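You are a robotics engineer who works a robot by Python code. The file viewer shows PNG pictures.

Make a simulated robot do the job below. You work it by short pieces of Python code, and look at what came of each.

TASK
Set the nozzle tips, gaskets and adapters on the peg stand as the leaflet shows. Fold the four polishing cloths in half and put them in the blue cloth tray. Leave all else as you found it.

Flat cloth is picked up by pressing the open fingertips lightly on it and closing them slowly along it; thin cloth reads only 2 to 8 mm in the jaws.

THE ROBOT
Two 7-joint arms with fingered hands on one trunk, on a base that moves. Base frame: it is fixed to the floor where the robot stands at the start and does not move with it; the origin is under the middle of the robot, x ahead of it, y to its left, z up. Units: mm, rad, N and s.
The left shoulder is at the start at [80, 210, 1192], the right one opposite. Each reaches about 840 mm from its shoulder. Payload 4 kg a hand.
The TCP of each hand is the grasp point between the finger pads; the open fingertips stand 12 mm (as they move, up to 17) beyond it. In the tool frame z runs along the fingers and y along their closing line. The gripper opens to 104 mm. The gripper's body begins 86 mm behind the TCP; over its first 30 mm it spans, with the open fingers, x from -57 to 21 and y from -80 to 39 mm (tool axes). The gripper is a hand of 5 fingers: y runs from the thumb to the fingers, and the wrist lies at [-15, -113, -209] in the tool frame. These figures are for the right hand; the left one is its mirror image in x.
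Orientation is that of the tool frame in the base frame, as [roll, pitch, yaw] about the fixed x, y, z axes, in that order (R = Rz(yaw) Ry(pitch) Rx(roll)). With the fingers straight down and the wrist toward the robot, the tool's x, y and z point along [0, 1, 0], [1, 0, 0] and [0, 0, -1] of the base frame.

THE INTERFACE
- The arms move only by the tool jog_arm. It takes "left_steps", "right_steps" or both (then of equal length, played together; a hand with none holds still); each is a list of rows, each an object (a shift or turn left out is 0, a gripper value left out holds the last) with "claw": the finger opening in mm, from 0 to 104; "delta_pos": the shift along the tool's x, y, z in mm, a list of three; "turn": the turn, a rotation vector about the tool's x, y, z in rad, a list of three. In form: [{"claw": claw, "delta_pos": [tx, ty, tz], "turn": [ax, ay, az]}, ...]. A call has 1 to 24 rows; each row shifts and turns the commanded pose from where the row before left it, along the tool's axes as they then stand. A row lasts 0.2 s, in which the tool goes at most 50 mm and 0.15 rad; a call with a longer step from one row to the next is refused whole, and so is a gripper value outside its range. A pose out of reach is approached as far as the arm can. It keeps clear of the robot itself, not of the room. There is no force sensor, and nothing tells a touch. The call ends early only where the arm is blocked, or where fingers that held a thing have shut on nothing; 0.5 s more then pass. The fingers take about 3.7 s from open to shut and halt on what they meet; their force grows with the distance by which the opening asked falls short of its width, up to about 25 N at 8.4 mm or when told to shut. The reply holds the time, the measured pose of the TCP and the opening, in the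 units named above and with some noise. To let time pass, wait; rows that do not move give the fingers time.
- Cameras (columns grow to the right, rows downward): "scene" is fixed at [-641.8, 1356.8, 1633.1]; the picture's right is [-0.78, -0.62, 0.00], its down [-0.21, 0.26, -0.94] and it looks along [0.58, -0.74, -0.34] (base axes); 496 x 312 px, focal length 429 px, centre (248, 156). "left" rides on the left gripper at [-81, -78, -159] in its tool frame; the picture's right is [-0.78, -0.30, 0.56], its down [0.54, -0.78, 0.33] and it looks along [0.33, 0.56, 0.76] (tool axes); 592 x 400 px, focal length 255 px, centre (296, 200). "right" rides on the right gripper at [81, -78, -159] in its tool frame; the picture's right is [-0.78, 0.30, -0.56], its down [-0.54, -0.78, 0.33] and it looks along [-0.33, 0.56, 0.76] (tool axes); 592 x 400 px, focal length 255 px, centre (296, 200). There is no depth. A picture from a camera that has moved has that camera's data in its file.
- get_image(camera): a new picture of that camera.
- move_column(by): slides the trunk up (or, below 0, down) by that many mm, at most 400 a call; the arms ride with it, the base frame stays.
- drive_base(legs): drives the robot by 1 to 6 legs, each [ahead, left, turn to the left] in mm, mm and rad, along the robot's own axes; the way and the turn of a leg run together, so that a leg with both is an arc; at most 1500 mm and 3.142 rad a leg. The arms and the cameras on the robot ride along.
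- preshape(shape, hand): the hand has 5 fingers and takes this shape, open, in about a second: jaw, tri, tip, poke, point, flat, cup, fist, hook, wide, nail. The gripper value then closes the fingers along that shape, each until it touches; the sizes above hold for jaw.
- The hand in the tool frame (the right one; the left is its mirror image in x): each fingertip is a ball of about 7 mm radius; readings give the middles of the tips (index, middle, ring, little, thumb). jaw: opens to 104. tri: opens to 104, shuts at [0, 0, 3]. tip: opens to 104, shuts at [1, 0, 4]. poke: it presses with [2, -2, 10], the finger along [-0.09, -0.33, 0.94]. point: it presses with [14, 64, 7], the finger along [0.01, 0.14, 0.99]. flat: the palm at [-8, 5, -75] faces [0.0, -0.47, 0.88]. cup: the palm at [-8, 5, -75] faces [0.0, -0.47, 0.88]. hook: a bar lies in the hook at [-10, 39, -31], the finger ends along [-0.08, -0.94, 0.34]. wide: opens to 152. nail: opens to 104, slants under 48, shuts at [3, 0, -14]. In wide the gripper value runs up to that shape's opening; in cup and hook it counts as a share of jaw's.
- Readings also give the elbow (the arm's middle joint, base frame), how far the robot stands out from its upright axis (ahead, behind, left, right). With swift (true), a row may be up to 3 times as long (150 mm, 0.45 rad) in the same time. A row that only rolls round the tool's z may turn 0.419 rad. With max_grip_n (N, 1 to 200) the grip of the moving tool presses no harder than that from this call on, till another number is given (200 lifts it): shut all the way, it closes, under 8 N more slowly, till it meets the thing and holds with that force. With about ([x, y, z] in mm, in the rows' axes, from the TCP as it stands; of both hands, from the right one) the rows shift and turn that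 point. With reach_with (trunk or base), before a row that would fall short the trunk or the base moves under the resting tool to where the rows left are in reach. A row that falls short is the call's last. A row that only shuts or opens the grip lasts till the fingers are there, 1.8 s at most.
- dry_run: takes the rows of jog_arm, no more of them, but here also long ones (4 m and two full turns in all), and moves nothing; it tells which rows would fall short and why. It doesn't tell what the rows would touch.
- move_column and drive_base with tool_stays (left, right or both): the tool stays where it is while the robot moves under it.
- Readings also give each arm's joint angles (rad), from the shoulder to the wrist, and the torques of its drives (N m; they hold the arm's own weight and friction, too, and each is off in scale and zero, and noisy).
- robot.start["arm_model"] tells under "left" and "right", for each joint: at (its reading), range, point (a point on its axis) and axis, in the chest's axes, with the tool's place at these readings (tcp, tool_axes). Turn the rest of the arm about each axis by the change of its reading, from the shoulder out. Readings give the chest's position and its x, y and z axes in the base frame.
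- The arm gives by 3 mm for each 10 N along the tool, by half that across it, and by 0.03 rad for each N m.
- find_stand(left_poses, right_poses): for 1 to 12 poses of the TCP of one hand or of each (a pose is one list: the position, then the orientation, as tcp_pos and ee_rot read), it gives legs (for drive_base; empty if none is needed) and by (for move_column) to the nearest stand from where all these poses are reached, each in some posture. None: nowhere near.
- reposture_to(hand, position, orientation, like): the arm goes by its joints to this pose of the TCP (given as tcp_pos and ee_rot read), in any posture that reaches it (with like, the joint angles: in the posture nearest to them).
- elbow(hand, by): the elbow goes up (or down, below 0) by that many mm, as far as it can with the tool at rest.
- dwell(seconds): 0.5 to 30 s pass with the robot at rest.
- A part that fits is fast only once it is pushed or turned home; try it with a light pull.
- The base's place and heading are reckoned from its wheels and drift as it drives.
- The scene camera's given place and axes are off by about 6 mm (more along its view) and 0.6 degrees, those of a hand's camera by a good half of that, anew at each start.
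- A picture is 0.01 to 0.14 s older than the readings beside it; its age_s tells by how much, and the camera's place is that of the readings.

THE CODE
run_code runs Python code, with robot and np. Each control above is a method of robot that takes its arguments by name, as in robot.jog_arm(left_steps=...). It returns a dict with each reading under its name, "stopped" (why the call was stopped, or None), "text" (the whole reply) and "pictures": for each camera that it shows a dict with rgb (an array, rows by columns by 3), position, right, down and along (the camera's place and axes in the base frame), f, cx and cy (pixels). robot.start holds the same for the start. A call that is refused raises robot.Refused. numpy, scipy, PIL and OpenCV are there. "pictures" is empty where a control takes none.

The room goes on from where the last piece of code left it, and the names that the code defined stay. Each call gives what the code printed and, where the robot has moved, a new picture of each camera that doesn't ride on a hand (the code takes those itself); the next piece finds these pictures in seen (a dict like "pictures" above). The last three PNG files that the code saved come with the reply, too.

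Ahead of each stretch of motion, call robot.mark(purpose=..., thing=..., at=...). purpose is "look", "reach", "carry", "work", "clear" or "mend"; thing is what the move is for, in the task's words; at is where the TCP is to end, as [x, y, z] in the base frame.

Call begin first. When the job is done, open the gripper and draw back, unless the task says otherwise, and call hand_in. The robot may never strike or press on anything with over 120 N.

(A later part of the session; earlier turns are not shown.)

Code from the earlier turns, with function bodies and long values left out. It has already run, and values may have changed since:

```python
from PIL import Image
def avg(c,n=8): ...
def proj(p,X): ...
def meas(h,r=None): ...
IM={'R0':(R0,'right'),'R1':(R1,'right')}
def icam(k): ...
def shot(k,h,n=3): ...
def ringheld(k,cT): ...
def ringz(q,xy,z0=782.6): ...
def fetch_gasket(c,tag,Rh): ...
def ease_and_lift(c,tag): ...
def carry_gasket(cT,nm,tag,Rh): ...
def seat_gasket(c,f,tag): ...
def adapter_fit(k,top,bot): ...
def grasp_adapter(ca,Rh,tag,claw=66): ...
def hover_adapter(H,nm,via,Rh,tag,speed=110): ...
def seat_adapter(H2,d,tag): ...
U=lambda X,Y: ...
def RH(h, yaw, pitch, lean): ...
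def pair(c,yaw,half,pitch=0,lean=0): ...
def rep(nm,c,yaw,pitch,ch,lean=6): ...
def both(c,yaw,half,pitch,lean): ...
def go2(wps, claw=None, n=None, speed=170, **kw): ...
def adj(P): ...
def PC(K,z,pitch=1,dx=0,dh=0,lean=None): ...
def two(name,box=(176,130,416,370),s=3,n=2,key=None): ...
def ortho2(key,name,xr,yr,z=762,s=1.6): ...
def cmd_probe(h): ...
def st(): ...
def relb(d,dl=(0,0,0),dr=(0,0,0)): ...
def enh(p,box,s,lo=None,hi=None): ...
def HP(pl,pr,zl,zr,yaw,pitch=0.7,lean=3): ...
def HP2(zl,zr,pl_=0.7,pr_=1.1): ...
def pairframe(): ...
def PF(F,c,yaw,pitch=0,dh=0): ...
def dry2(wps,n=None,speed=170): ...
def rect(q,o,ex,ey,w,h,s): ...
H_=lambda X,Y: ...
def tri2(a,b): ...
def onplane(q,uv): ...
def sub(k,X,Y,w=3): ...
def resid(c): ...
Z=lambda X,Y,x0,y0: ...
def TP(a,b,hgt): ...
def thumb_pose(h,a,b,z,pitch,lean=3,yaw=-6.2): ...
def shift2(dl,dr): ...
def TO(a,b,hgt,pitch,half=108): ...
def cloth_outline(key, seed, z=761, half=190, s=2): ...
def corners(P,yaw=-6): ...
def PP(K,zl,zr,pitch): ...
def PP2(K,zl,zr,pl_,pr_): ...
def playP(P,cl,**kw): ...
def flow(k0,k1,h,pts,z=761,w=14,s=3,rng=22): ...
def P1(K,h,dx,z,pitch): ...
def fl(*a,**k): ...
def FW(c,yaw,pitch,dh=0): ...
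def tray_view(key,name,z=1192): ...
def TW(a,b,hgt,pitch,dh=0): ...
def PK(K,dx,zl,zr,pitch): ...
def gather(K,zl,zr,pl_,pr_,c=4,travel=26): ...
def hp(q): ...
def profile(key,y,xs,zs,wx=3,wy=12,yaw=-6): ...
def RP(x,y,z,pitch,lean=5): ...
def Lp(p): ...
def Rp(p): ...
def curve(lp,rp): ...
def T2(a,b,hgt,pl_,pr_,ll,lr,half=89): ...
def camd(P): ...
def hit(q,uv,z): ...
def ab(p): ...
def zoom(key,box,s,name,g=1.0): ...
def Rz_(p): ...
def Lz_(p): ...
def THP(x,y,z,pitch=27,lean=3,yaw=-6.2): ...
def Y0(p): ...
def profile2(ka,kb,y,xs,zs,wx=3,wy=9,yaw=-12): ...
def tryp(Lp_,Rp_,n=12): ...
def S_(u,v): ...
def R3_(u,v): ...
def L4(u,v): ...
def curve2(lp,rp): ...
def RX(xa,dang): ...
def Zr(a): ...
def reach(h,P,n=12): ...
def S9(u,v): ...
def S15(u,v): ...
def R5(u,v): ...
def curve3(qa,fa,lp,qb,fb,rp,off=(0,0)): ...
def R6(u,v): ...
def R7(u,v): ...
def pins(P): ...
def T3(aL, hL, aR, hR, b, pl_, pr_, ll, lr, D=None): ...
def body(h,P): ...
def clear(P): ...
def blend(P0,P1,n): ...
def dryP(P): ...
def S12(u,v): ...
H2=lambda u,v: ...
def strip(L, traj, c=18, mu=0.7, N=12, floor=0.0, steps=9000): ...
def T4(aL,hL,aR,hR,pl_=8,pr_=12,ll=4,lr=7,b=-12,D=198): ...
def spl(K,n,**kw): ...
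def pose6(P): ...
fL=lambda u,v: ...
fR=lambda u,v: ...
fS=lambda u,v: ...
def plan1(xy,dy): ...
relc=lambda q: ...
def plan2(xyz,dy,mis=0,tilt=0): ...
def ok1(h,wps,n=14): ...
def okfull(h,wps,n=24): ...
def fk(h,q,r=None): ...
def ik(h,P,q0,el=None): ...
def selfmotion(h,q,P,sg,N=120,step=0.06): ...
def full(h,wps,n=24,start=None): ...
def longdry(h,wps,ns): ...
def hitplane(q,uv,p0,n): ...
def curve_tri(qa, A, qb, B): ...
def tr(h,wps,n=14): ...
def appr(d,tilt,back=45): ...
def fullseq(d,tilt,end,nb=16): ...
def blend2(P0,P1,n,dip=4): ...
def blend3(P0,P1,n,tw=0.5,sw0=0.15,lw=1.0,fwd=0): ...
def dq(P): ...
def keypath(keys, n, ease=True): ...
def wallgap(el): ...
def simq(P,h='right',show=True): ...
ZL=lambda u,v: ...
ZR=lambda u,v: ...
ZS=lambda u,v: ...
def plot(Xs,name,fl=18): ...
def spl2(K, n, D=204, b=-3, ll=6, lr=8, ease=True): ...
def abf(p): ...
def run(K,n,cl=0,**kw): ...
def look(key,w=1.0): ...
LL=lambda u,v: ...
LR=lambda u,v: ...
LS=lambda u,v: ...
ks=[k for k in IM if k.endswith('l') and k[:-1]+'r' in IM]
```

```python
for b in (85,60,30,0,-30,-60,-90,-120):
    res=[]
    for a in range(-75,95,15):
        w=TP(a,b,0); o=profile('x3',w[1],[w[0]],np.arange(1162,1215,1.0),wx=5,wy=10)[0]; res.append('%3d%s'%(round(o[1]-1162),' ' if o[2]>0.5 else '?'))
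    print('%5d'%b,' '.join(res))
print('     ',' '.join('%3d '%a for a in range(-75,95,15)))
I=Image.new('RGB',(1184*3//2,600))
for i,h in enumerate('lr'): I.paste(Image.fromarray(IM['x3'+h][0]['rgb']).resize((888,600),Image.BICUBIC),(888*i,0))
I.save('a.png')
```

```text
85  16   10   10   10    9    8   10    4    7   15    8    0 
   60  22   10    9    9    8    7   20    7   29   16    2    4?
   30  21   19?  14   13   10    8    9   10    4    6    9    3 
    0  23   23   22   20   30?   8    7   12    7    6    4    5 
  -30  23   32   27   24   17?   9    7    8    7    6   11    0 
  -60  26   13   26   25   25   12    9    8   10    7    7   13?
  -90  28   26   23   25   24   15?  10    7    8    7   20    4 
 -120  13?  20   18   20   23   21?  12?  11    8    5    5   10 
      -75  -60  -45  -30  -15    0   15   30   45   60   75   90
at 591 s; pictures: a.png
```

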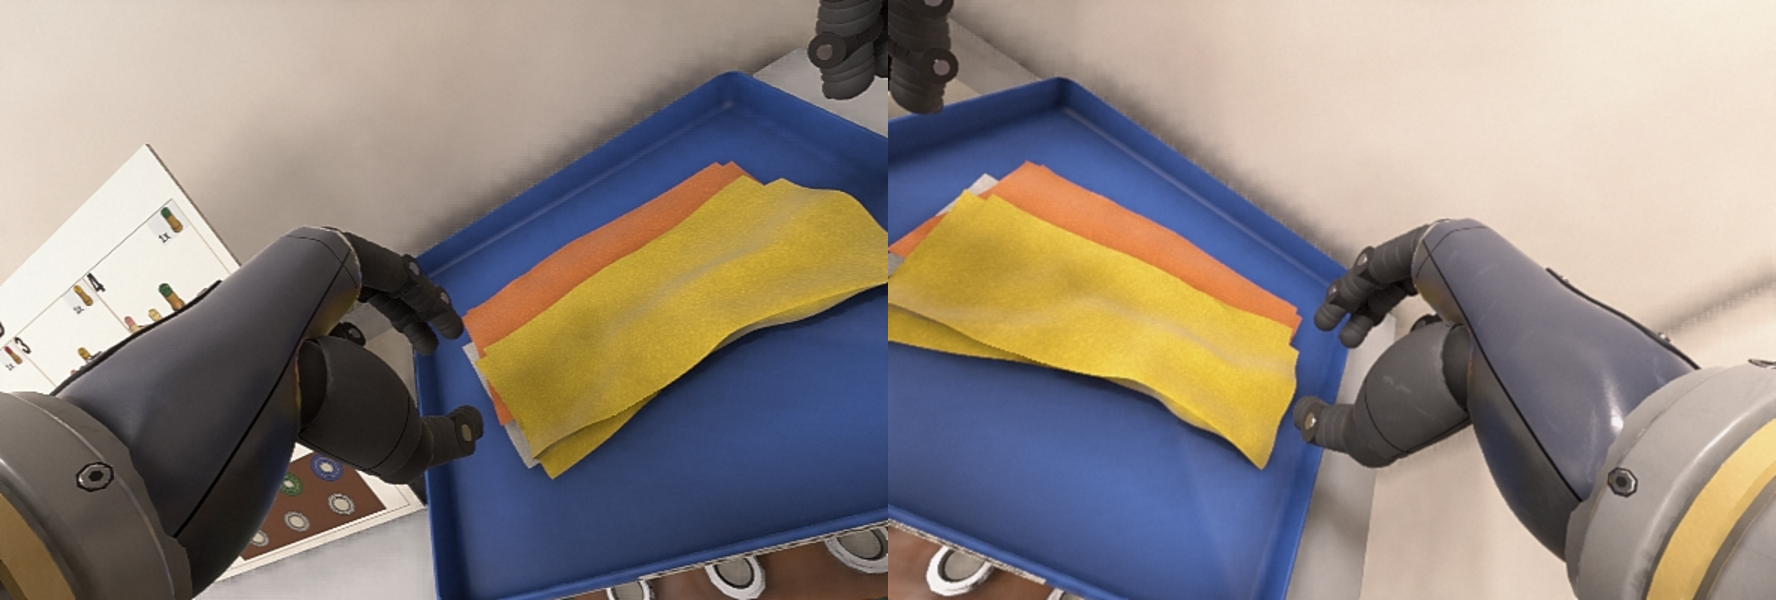

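```python
robot.mark(purpose='work',thing='pink cloth',at=TP(55,-110,178).round(0).tolist())
run([(36,193,36,192,6),(56,176,56,178,8)],6,b=-6); look('f5')
Image.fromarray(avg('scene',8)['rgb']).crop((218,85,282,124)).resize((1536,936),Image.BICUBIC).save('c.png')
```

```text
left tcp [ 602.5  -46.7 1341.5] err [ 0.01 -2.24 -0.86] roterr(mrad) [-1.  2. -2.] grip 0.0 elbow [186.0, 31.0, 1412.0]
right tcp [ 580.9 -248.3 1343.6] err [-0.44  0.03 -0.88] roterr(mrad) [2. 7. 2.] grip 0.0 elbow [184.0, -388.0, 1405.0]
t 592.1 stopped None chest [-119.9, 5.7, 1460.0]
gap 87
at 593 s; pictures: scene, a.png, b.png, c.png
```

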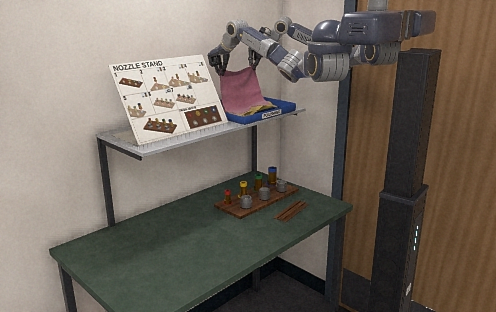

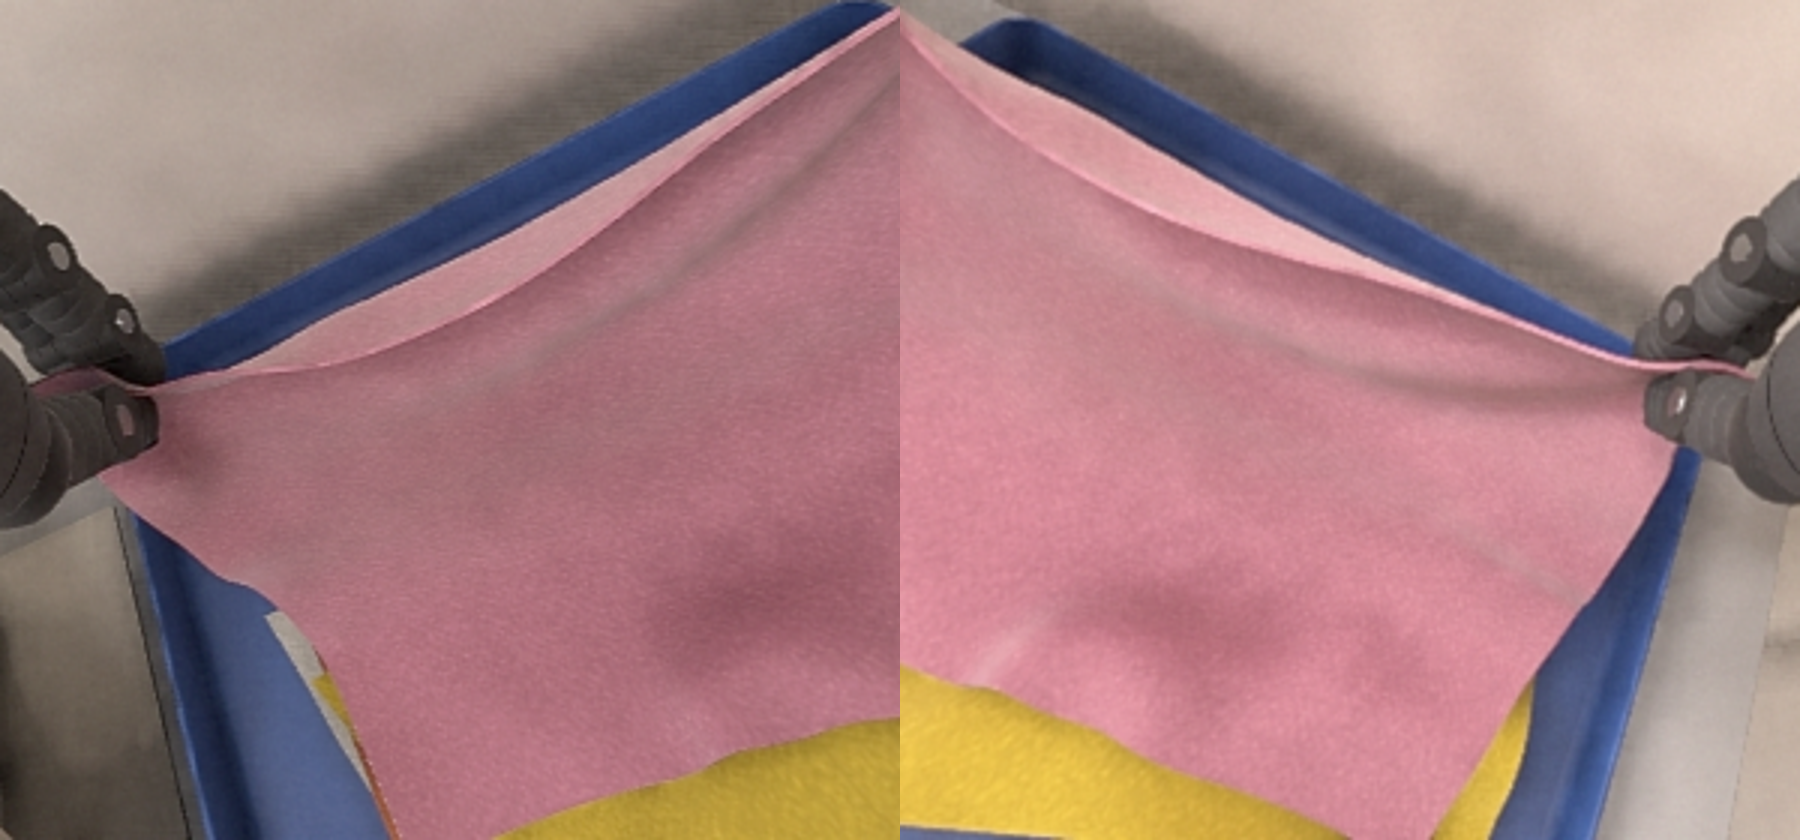

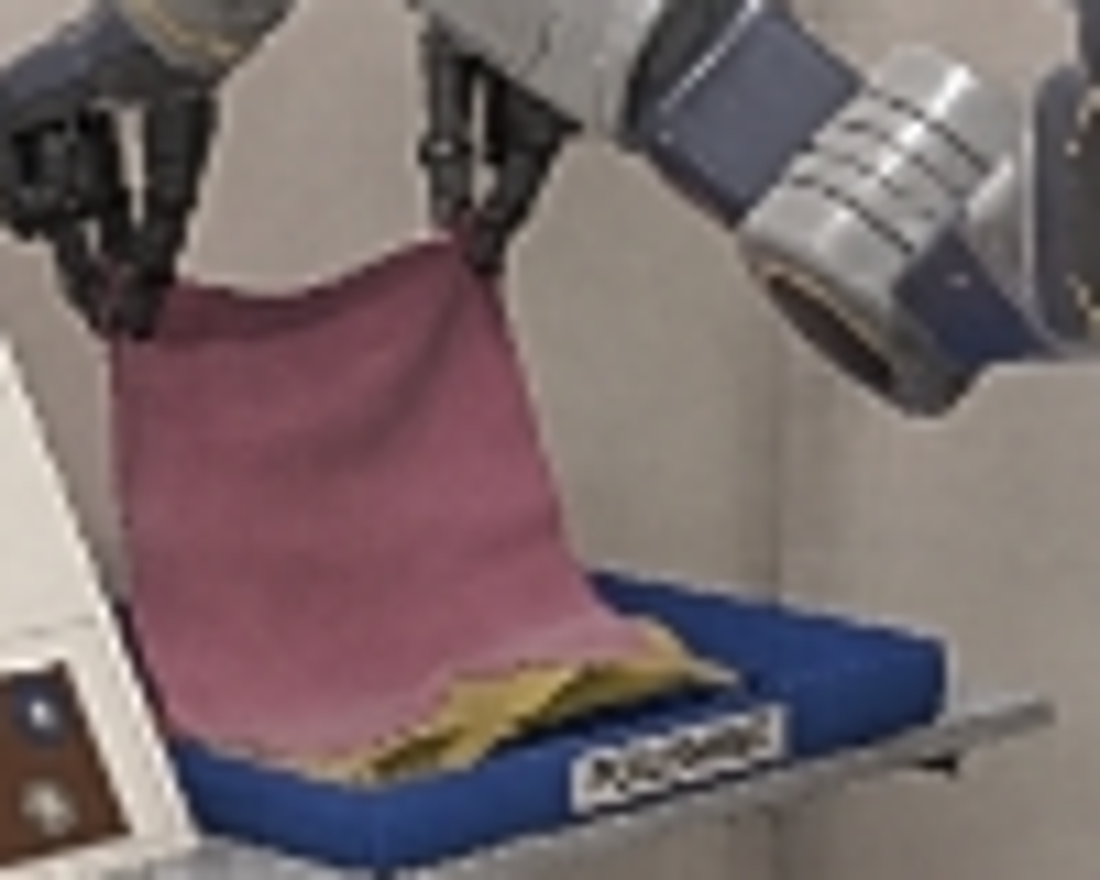

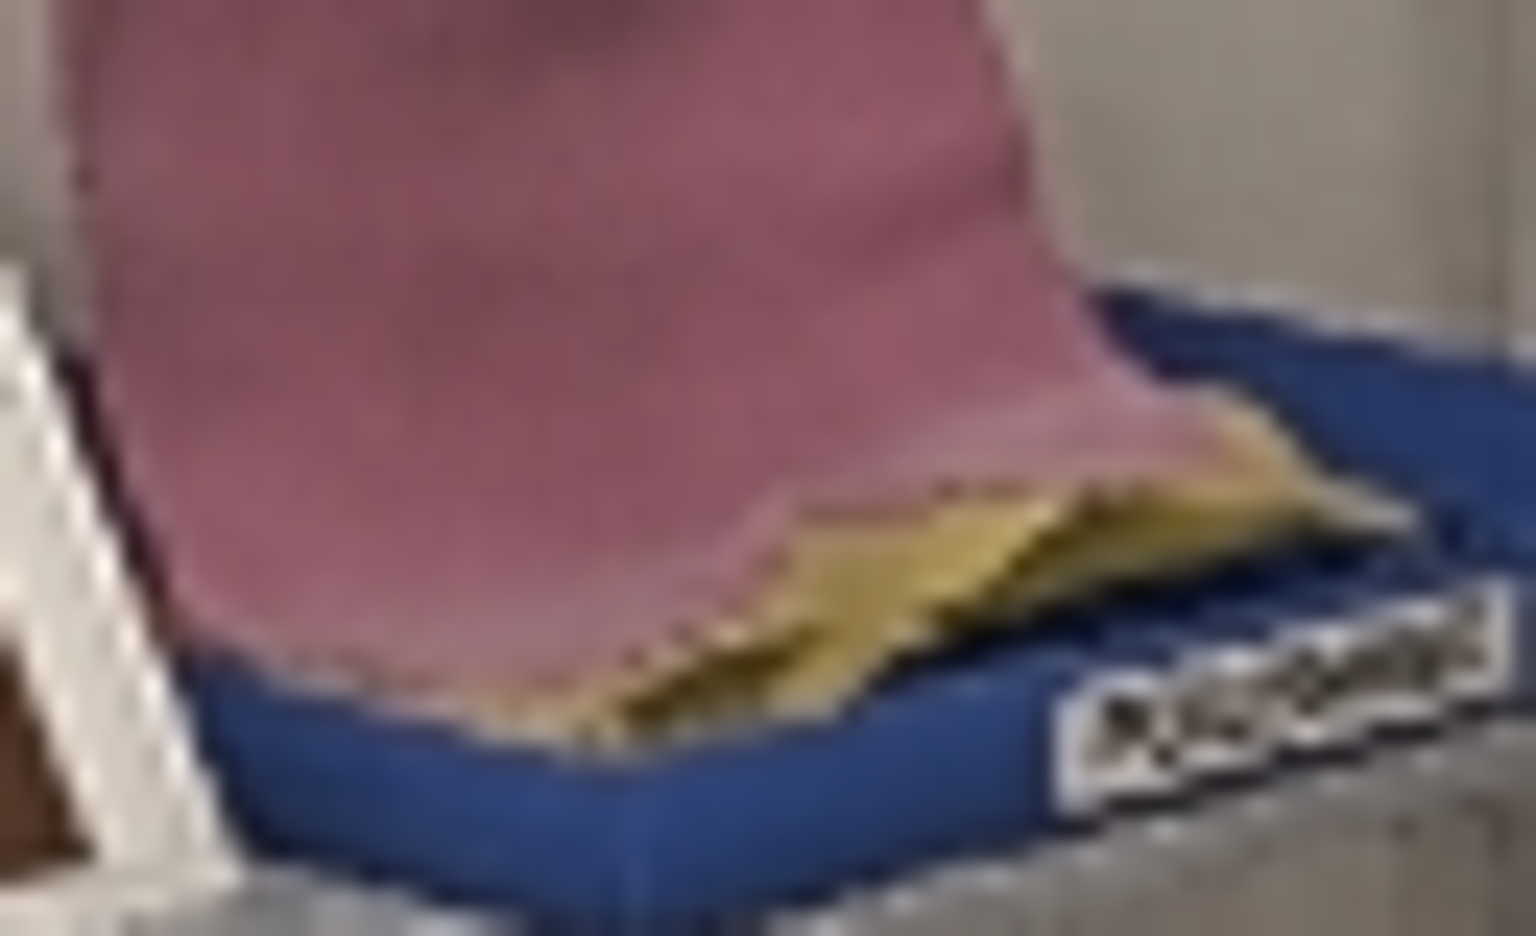

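```python
shot('f5l','left',6); shot('f5r','right',6)
zoom('f5l',(300,260,592,400),5,'a.png',0.8); zoom('f5r',(0,260,292,400),5,'b.png',0.8)
for b in (85,60,30,0,-30,-60,-90,-115):
    res=[]
    for a in range(-60,50,12):
        w=TP(a,b,0); o=profile('f5',w[1],[w[0]],np.arange(1162,1250,1.0),wx=5,wy=10)[0]; res.append('%3d%s'%(round(o[1]-1162),' ' if o[2]>0.45 else '?'))
    print('%5d'%b,' '.join(res))
print('     ',' '.join('%3d '%a for a in range(-60,50,12)))
```

```text
85   0?   0?   0?   7?   8?  10   12   21?  39?  57?
   60   0?   7?   8    9    9    9   10   17   52?  69?
   30  70?  12   12   10    8    6    8   16?  39?  40?
    0  19   20   27   26   15?   9    9   17   33?  76?
  -30  32   23   27   27   22   13   12   20   35   70?
  -60   0?  19?  23   23   22   18   16   23   35   71?
  -90   0?   0?   0?   0?  16?  21?  22   29   39   74 
 -115   0?   0?   0?   0?   0?   0?   0?  36?  45?  85?
      -60  -48  -36  -24  -12    0   12   24   36   48
at 593 s; pictures: a.png, b.png
```

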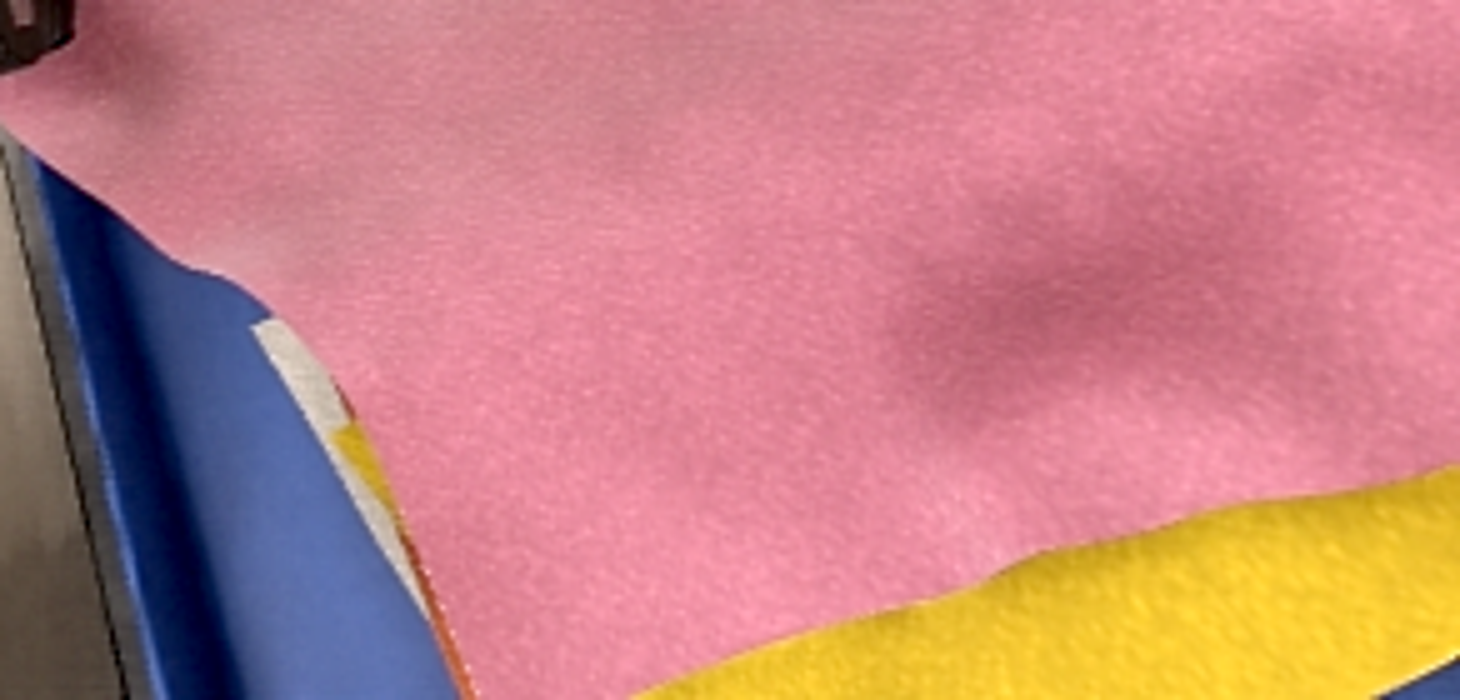

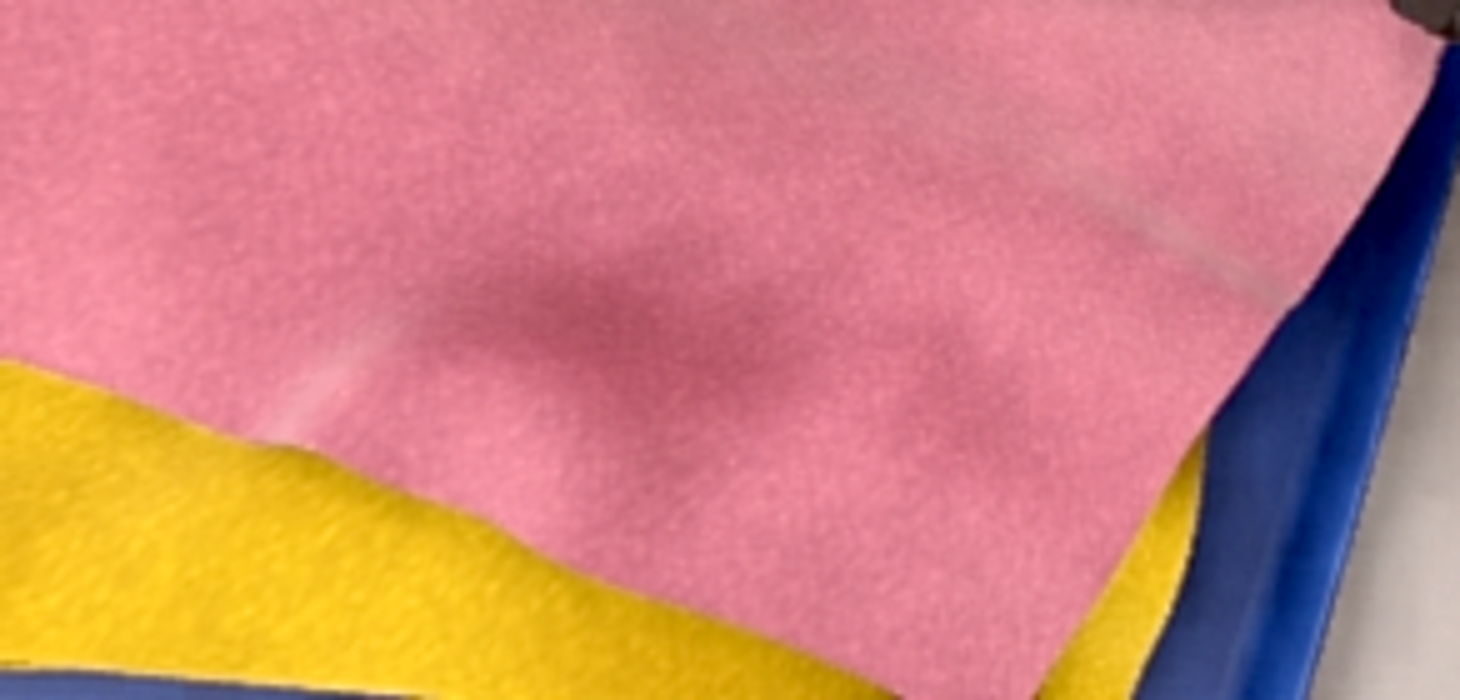

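```python
ql,qr=icam('f5l'),icam('f5r')
ZL=lambda u,v:(300+u/5-.5,260+v/5-.5); ZR=lambda u,v:(u/5-.5,260+v/5-.5)
print('bottom',[ab(hit(ql,ZL(u,v),1162+h)).tolist() for u,v,h in [(635,697,9),(800,633,9),(950,592,13),(1050,550,26),(1250,503,27),(1455,465,23)]])
print('bottomR',[ab(hit(qr,ZR(u,v),1162+h)).tolist() for u,v,h in [(5,360,9),(300,447,26),(600,582,23),(890,693,22)]])
print('left side',[ab(hit(ql,ZL(u,v),1162+h)).tolist() for u,v,h in [(478,697,8),(420,550,8),(360,420,12)]])
print('right side',[ab(hit(qr,ZR(u,v),1162+h)).tolist() for u,v,h in [(1032,695,20),(1120,570,22),(1200,440,27)]])
for h in ('left','right'):
    zoom('f5'+h[0],(255,225,330,290) if h=='left' else (262,225,337,290),10,'a.png' if h=='left' else 'b.png',0.7)
print([abf(p_).round(1) for p_ in pins({'left':meas('left'),'right':meas('right')})])
```

```text
bottom [[-43.0, 81.0, 9.0], [-41.0, 49.0, 9.0], [-41.0, 23.0, 13.0], [-40.0, 6.0, 26.0], [-42.0, -22.0, 27.0], [-44.0, -49.0, 23.0]]
bottomR [[-41.0, 60.0, 9.0], [-40.0, 10.0, 26.0], [-44.0, -43.0, 23.0], [-47.0, -98.0, 22.0]]
left side [[-36.0, 109.0, 8.0], [-11.0, 109.0, 8.0], [14.0, 110.0, 12.0]]
right side [[-41.0, -124.0, 20.0], [-18.0, -132.0, 22.0], [8.0, -137.0, 27.0]]
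[array([ 56.2,  93.8, 175.1]), array([  55.5, -108. ,  177.1])]
at 593 s; pictures: a.png, b.png
```

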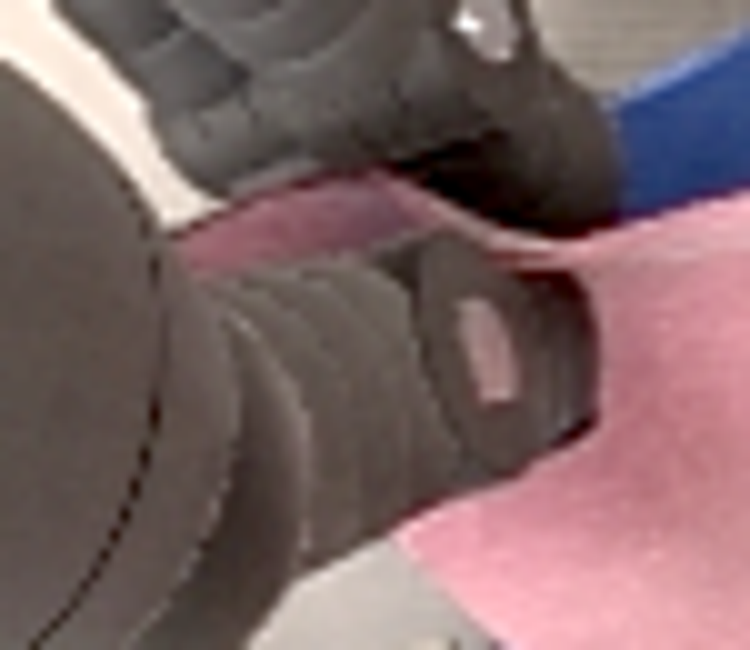

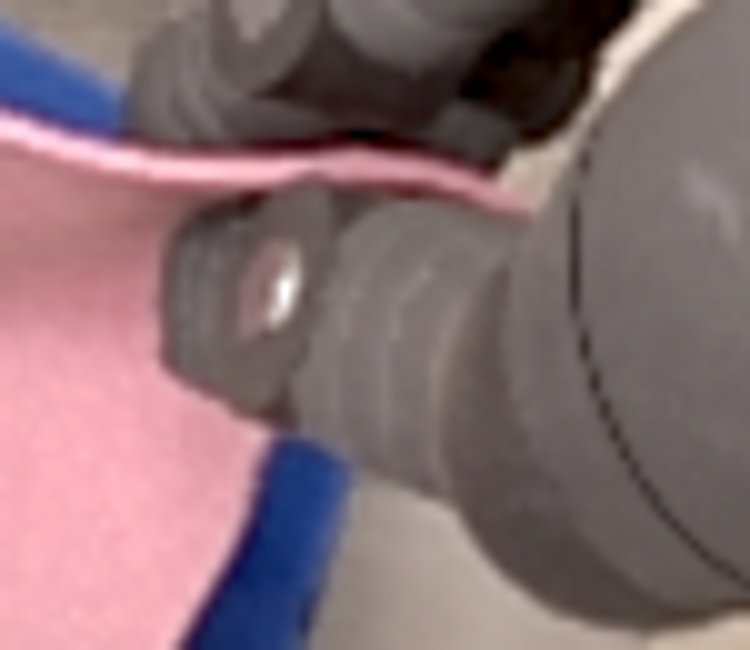

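```python
robot.mark(purpose='work',thing='pink cloth',at=TP(-10,-109,62).round(0).tolist())
run([(72,148,72,150,15),(60,122,60,125,21),(28,98,27,102,28),(6,78,5,84,33),(-10,54,-11,62,38)],16,b=-7,D=206); look('f6')
```

```text
left tcp [ 533.6  -39.  1219.9] err [-0.78 -1.87 -1.08] roterr(mrad) [-3. -0. -8.] grip 0.0 elbow [34.0, 49.0, 1224.0]
right tcp [ 511.  -244.  1229.8] err [-0.84 -1.28  0.22] roterr(mrad) [-1.  3. -2.] grip 0.0 elbow [28.0, -376.0, 1227.0]
t 596.9 stopped None chest [-121.8, 5.8, 1460.3]
gap 83
at 597 s; pictures: scene, a.png, b.png
```

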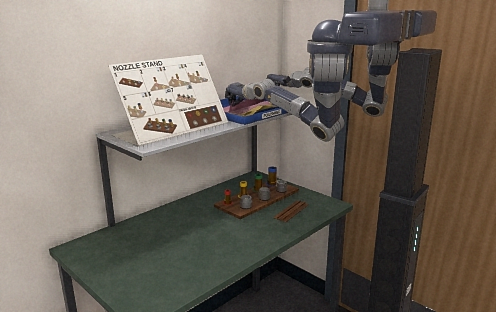

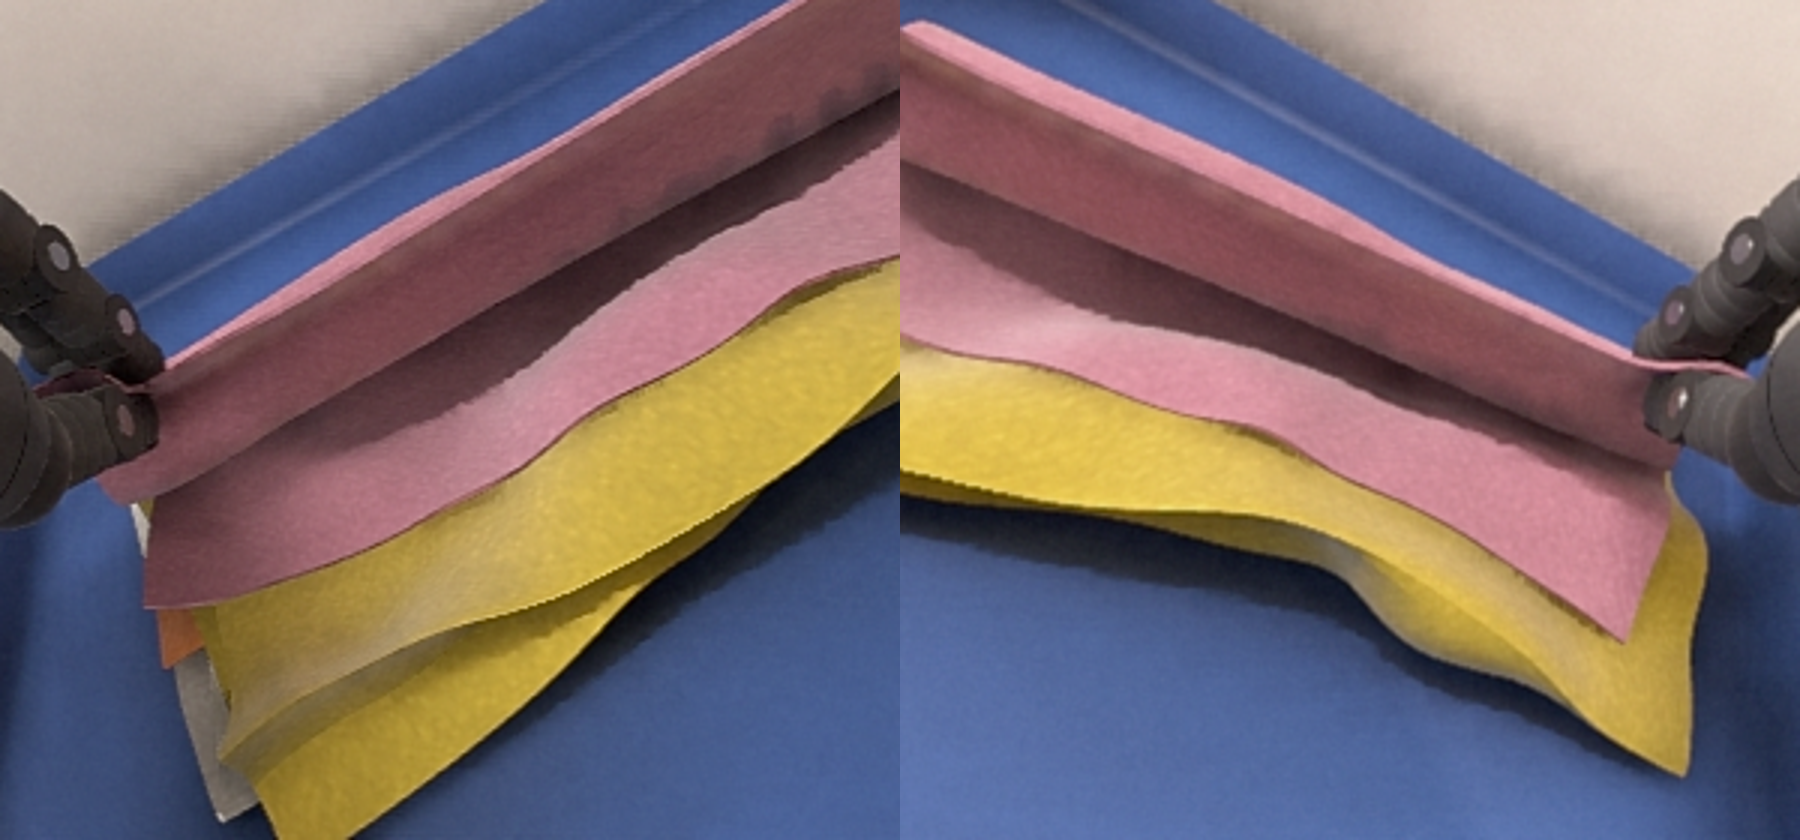

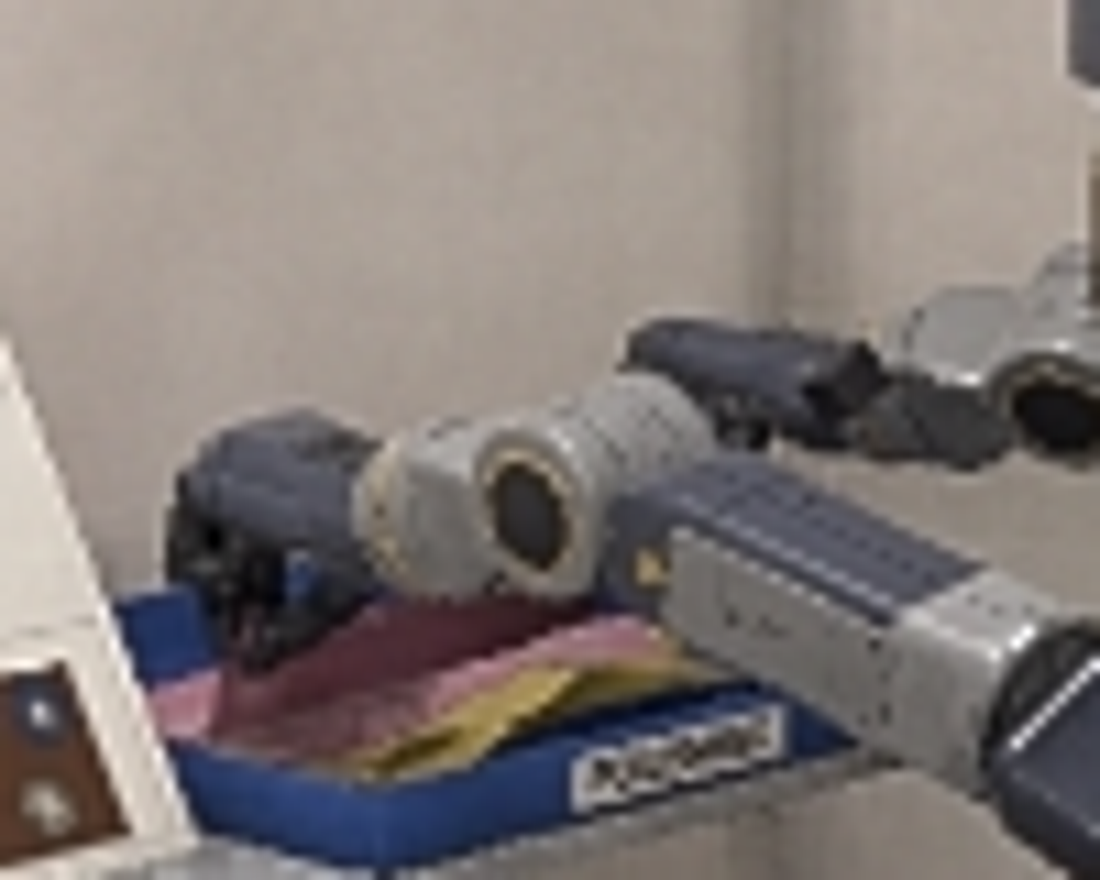

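```python
shot('f6l','left',5); shot('f6r','right',5)
zoom('f6l',(260,90,560,340),4,'a.png',0.8); zoom('f6r',(0,90,330,340),4,'b.png',0.8)
ql,qr=icam('f6l'),icam('f6r')
print('BL',[ab(hit(ql,LL(143,607),1162+h)).tolist() for h in (6,9,12)], proj(qr,TP(-46,109,8)[None]))
print('BR',[ab(hit(qr,LR(1624,643),1162+h)).tolist() for h in (17,20,23)], proj(ql,TP(-49,-122,20)[None]))
print([abf(p_).round(1) for p_ in pins({'left':meas('left'),'right':meas('right')})])
```

```text
BL [[-26.0, 117.0, 6.0], [-29.0, 115.0, 9.0], [-33.0, 113.0, 12.0]] [[-143.22  175.67]]
BR [[-49.0, -123.0, 17.0], [-52.0, -121.0, 20.0], [-55.0, -120.0, 23.0]] [[763.26 133.62]]
[array([-10.6,  94. ,  52.9]), array([ -11.7, -111.3,   62.2])]
at 597 s; pictures: a.png, b.png
```

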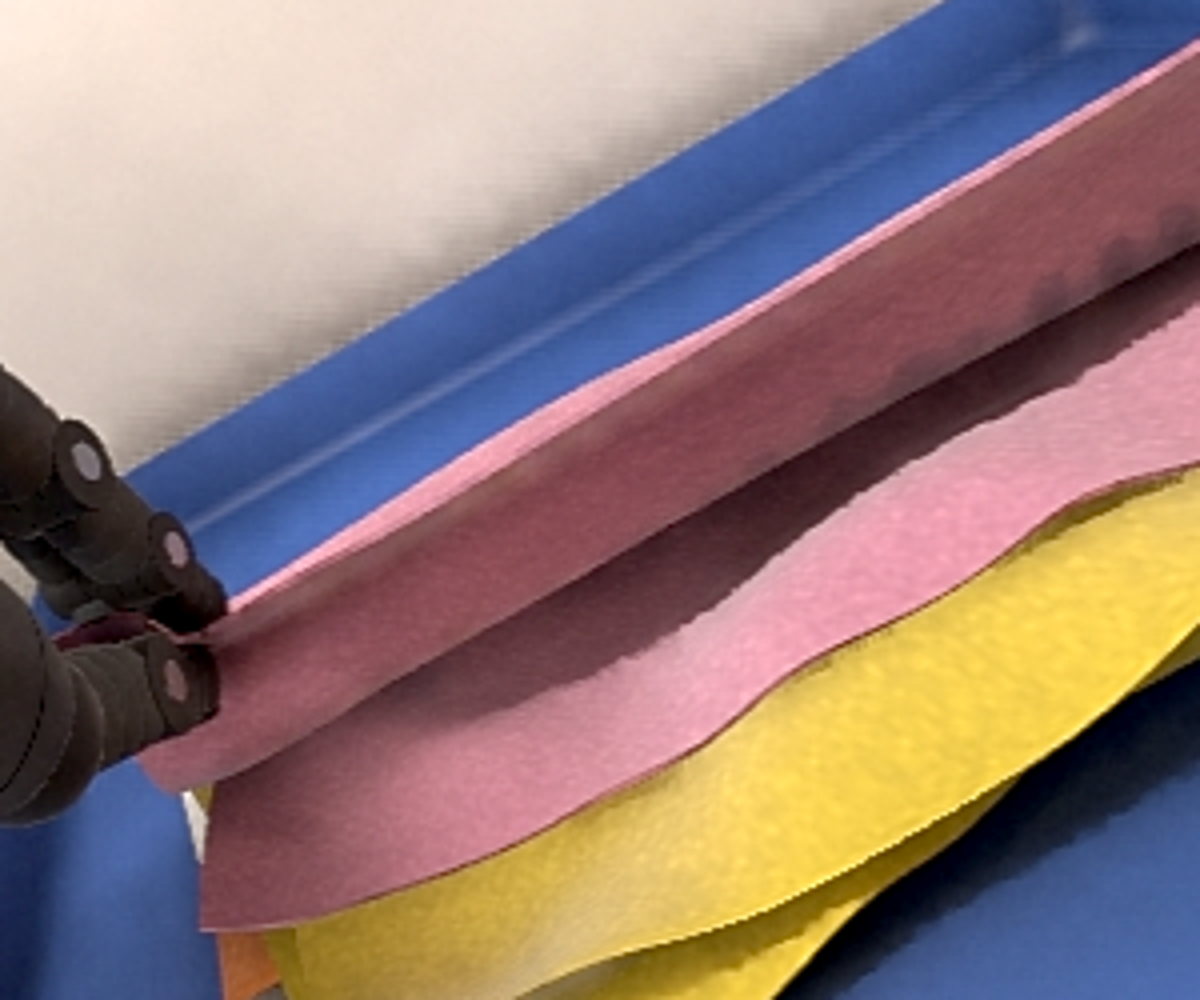

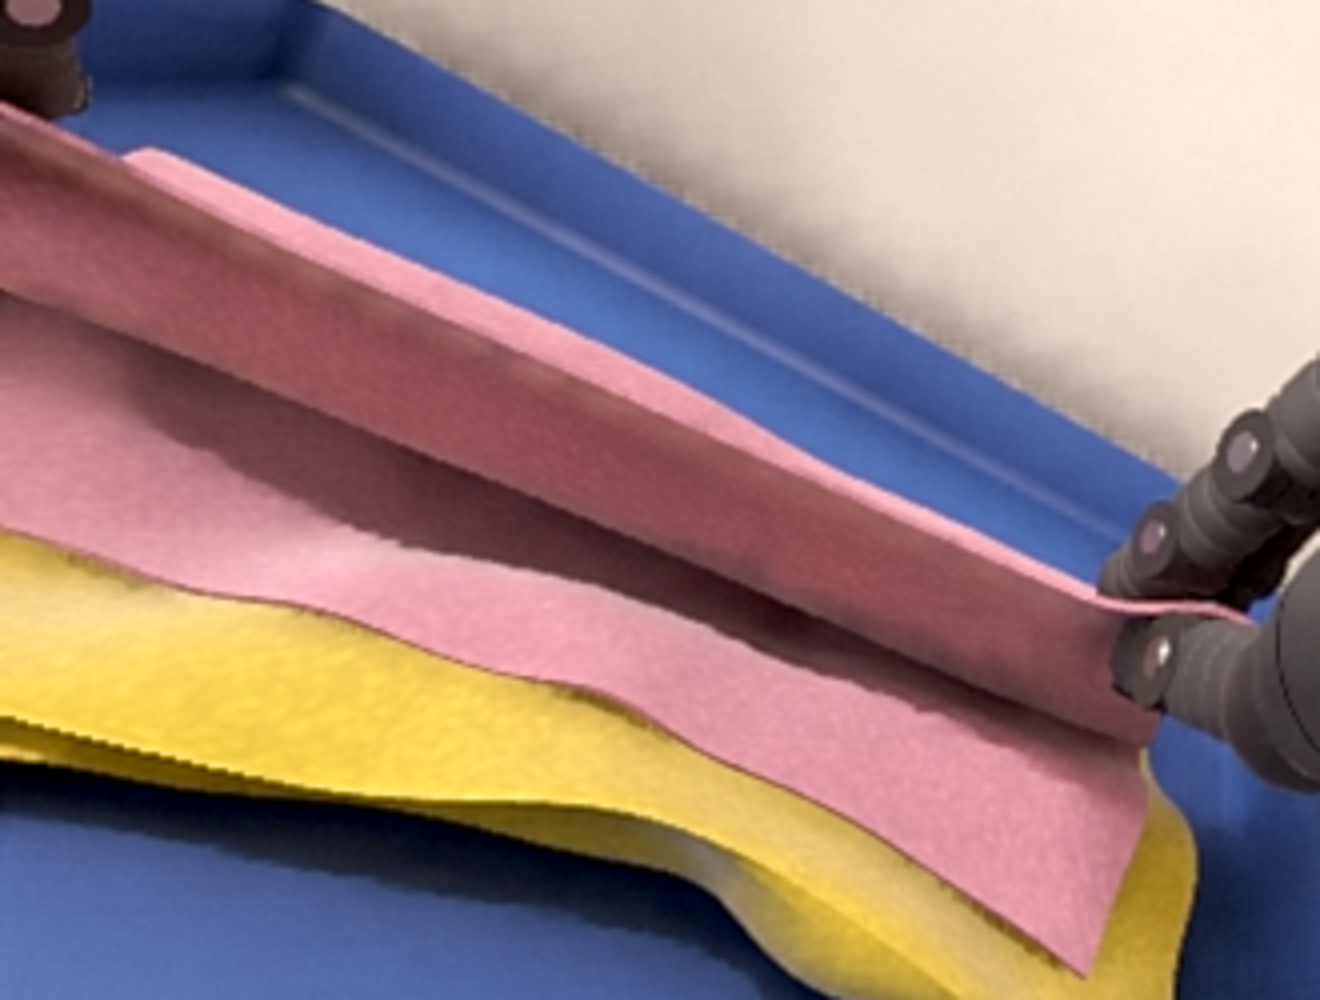

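```python
ZL=lambda u,v:(260+u/4-.5,90+v/4-.5); ZR=lambda u,v:(u/4-.5,90+v/4-.5)
E=curve_tri(qr,[ZR(3,527),ZR(200,592),ZR(400,640),ZR(560,686)],ql,[ZL(202,930),ZL(300,922),ZL(420,885),ZL(550,828),ZL(700,745),ZL(780,680),ZL(920,610),ZL(1050,515),ZL(1195,462)])
print([ab(e).tolist() for e in E])
for h in (7,10,14,18): print(h,[ab(hit(ql,ZL(u,v),1162+h))[:2].tolist() for u,v in [(202,930),(300,922),(420,885),(550,828),(205,860),(212,790)]])
# orange corner as a reference
print('orange',[ab(hit(ql,LL(163,668),1162+h)).tolist() for h in (3,6)])
zoom('f6l',(290,270,390,370),10,'a.png',0.8)
Image.fromarray(avg('scene',8)['rgb']).crop((218,92,282,124)).resize((1536,768),Image.BICUBIC).save('c.png')
```

```text
[ 522.4  -65.9 1150.1] 0.0
   [ 645.2  -40.8 1033.6] 0.0
   [-2125.6  -794.7  3607.5] 0.0
   [ 491.4 -154.9 1184.3] 0.0
[[-19.0, 66.0, -12.0], [100.0, 105.0, -128.0], [-2573.0, -944.0, 2445.0], [-40.0, -25.0, 22.0]]
7 [[-28.0, 116.0], [-35.0, 95.0], [-38.0, 72.0], [-38.0, 49.0], [-10.0, 115.0], [9.0, 113.0]]
10 [[-31.0, 114.0], [-38.0, 94.0], [-41.0, 71.0], [-41.0, 49.0], [-14.0, 113.0], [5.0, 111.0]]
14 [[-35.0, 111.0], [-43.0, 92.0], [-46.0, 70.0], [-45.0, 48.0], [-19.0, 110.0], [-0.0, 109.0]]
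18 [[-40.0, 109.0], [-47.0, 90.0], [-50.0, 69.0], [-49.0, 48.0], [-24.0, 108.0], [-6.0, 106.0]]
orange [[-43.0, 113.0, 3.0], [-46.0, 111.0, 6.0]]
at 597 s; pictures: a.png, c.png
```

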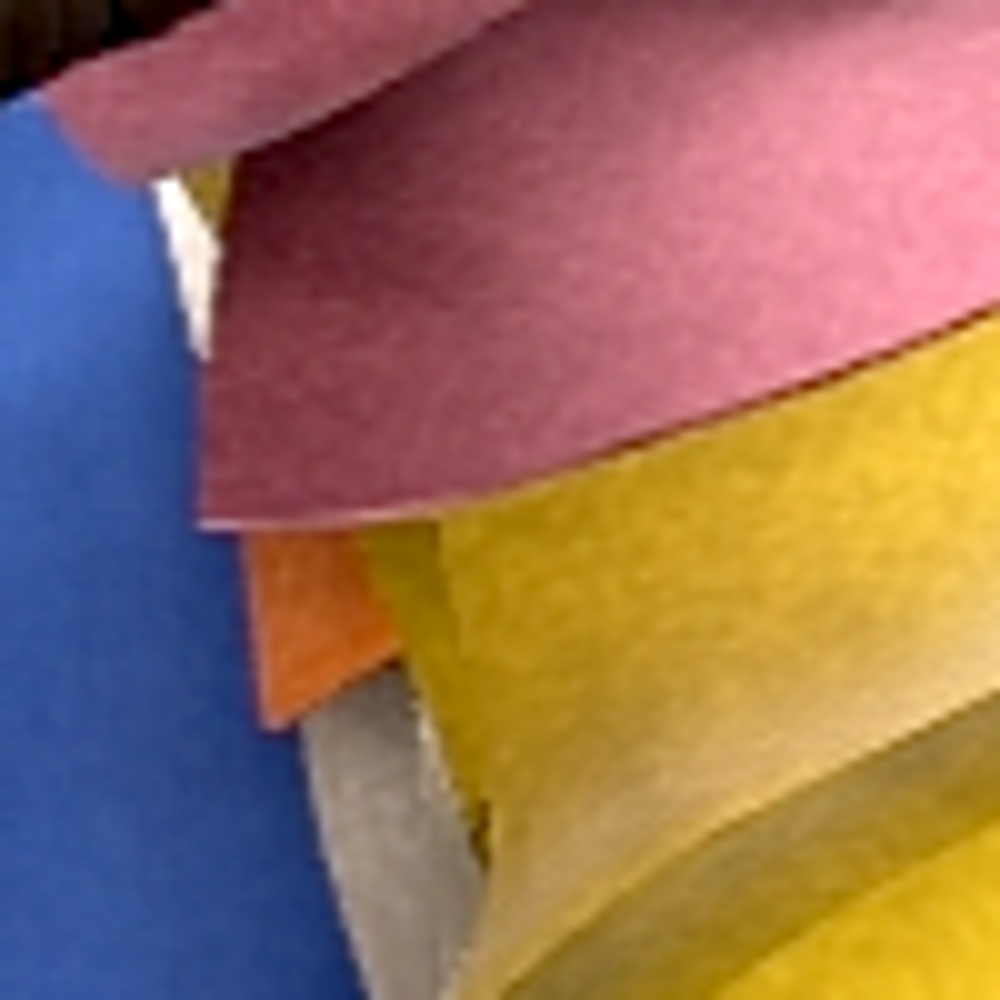

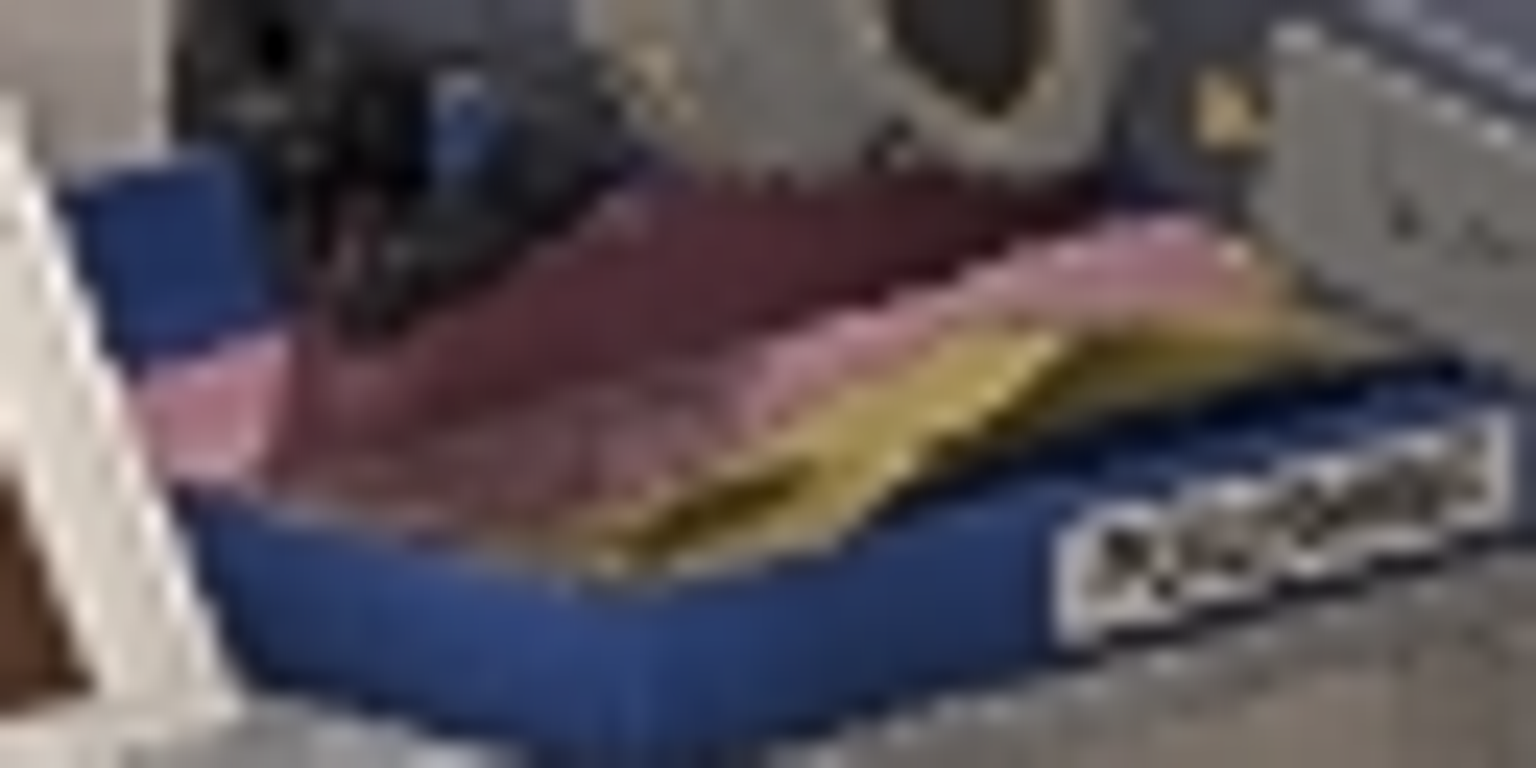

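```python
for h in (10,14,18): print(h,'R',[ab(hit(qr,ZR(u,v),1162+h))[:2].tolist() for u,v in [(150,148),(400,270),(700,393),(900,500)]],'L',[ab(hit(ql,ZL(u,v),1162+h))[:2].tolist() for u,v in [(240,598),(450,455),(600,375),(800,272),(1100,100)]])
print('belly silhouettes')
for h in (12,16,22): print(h,'L',[ab(hit(ql,ZL(u,v),1162+h))[:2].tolist() for u,v in [(175,792),(300,738),(600,570)]],'R',[ab(hit(qr,ZR(u,v),1162+h))[:2].tolist() for u,v in [(5,292),(500,485),(1140,745)]])
for b in (60,30,0,-30,-60):
    res=[]
    for a in range(-24,30,6):
        w=TP(a,b,0); o=profile('f6',w[1],[w[0]],np.arange(1162,1245,1.0),wx=2.5,wy=12)[0]; res.append('%3d%s'%(round(o[1]-1162),' ' if o[2]>0.45 else '?'))
    print('%5d'%b,' '.join(res))
```

```text
10 R [[76.0, 128.0], [78.0, 72.0], [91.0, 1.0], [88.0, -59.0]] L [[78.0, 102.0], [95.0, 33.0], [94.0, -11.0], [91.0, -63.0], [96.0, -138.0]]
14 R [[69.0, 123.0], [70.0, 69.0], [84.0, -0.0], [81.0, -59.0]] L [[70.0, 100.0], [86.0, 33.0], [86.0, -10.0], [83.0, -60.0], [88.0, -133.0]]
18 R [[62.0, 118.0], [63.0, 65.0], [76.0, -2.0], [73.0, -59.0]] L [[62.0, 97.0], [78.0, 33.0], [77.0, -8.0], [75.0, -57.0], [79.0, -127.0]]
belly silhouettes
12 L [[8.0, 120.0], [5.0, 88.0], [12.0, 19.0]] R [[5.0, 92.0], [14.0, 12.0], [28.0, -137.0]]
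16 L [[2.0, 117.0], [-0.0, 87.0], [6.0, 20.0]] R [[-1.0, 88.0], [9.0, 10.0], [22.0, -135.0]]
22 L [[-7.0, 113.0], [-9.0, 84.0], [-3.0, 20.0]] R [[-9.0, 82.0], [0.0, 7.0], [13.0, -131.0]]
   60  34   29   25   19   15   53   50   47   44 
   30  70   55   64   50   49   44   11    7    3 
    0  30   26   21   17   12   17   13   11    5 
  -30  26   60   57   54   51   19   15   11   43 
  -60  65   62   58   55   52   50   47   45   41
at 597 s; pictures: none, as the robot has not moved
```

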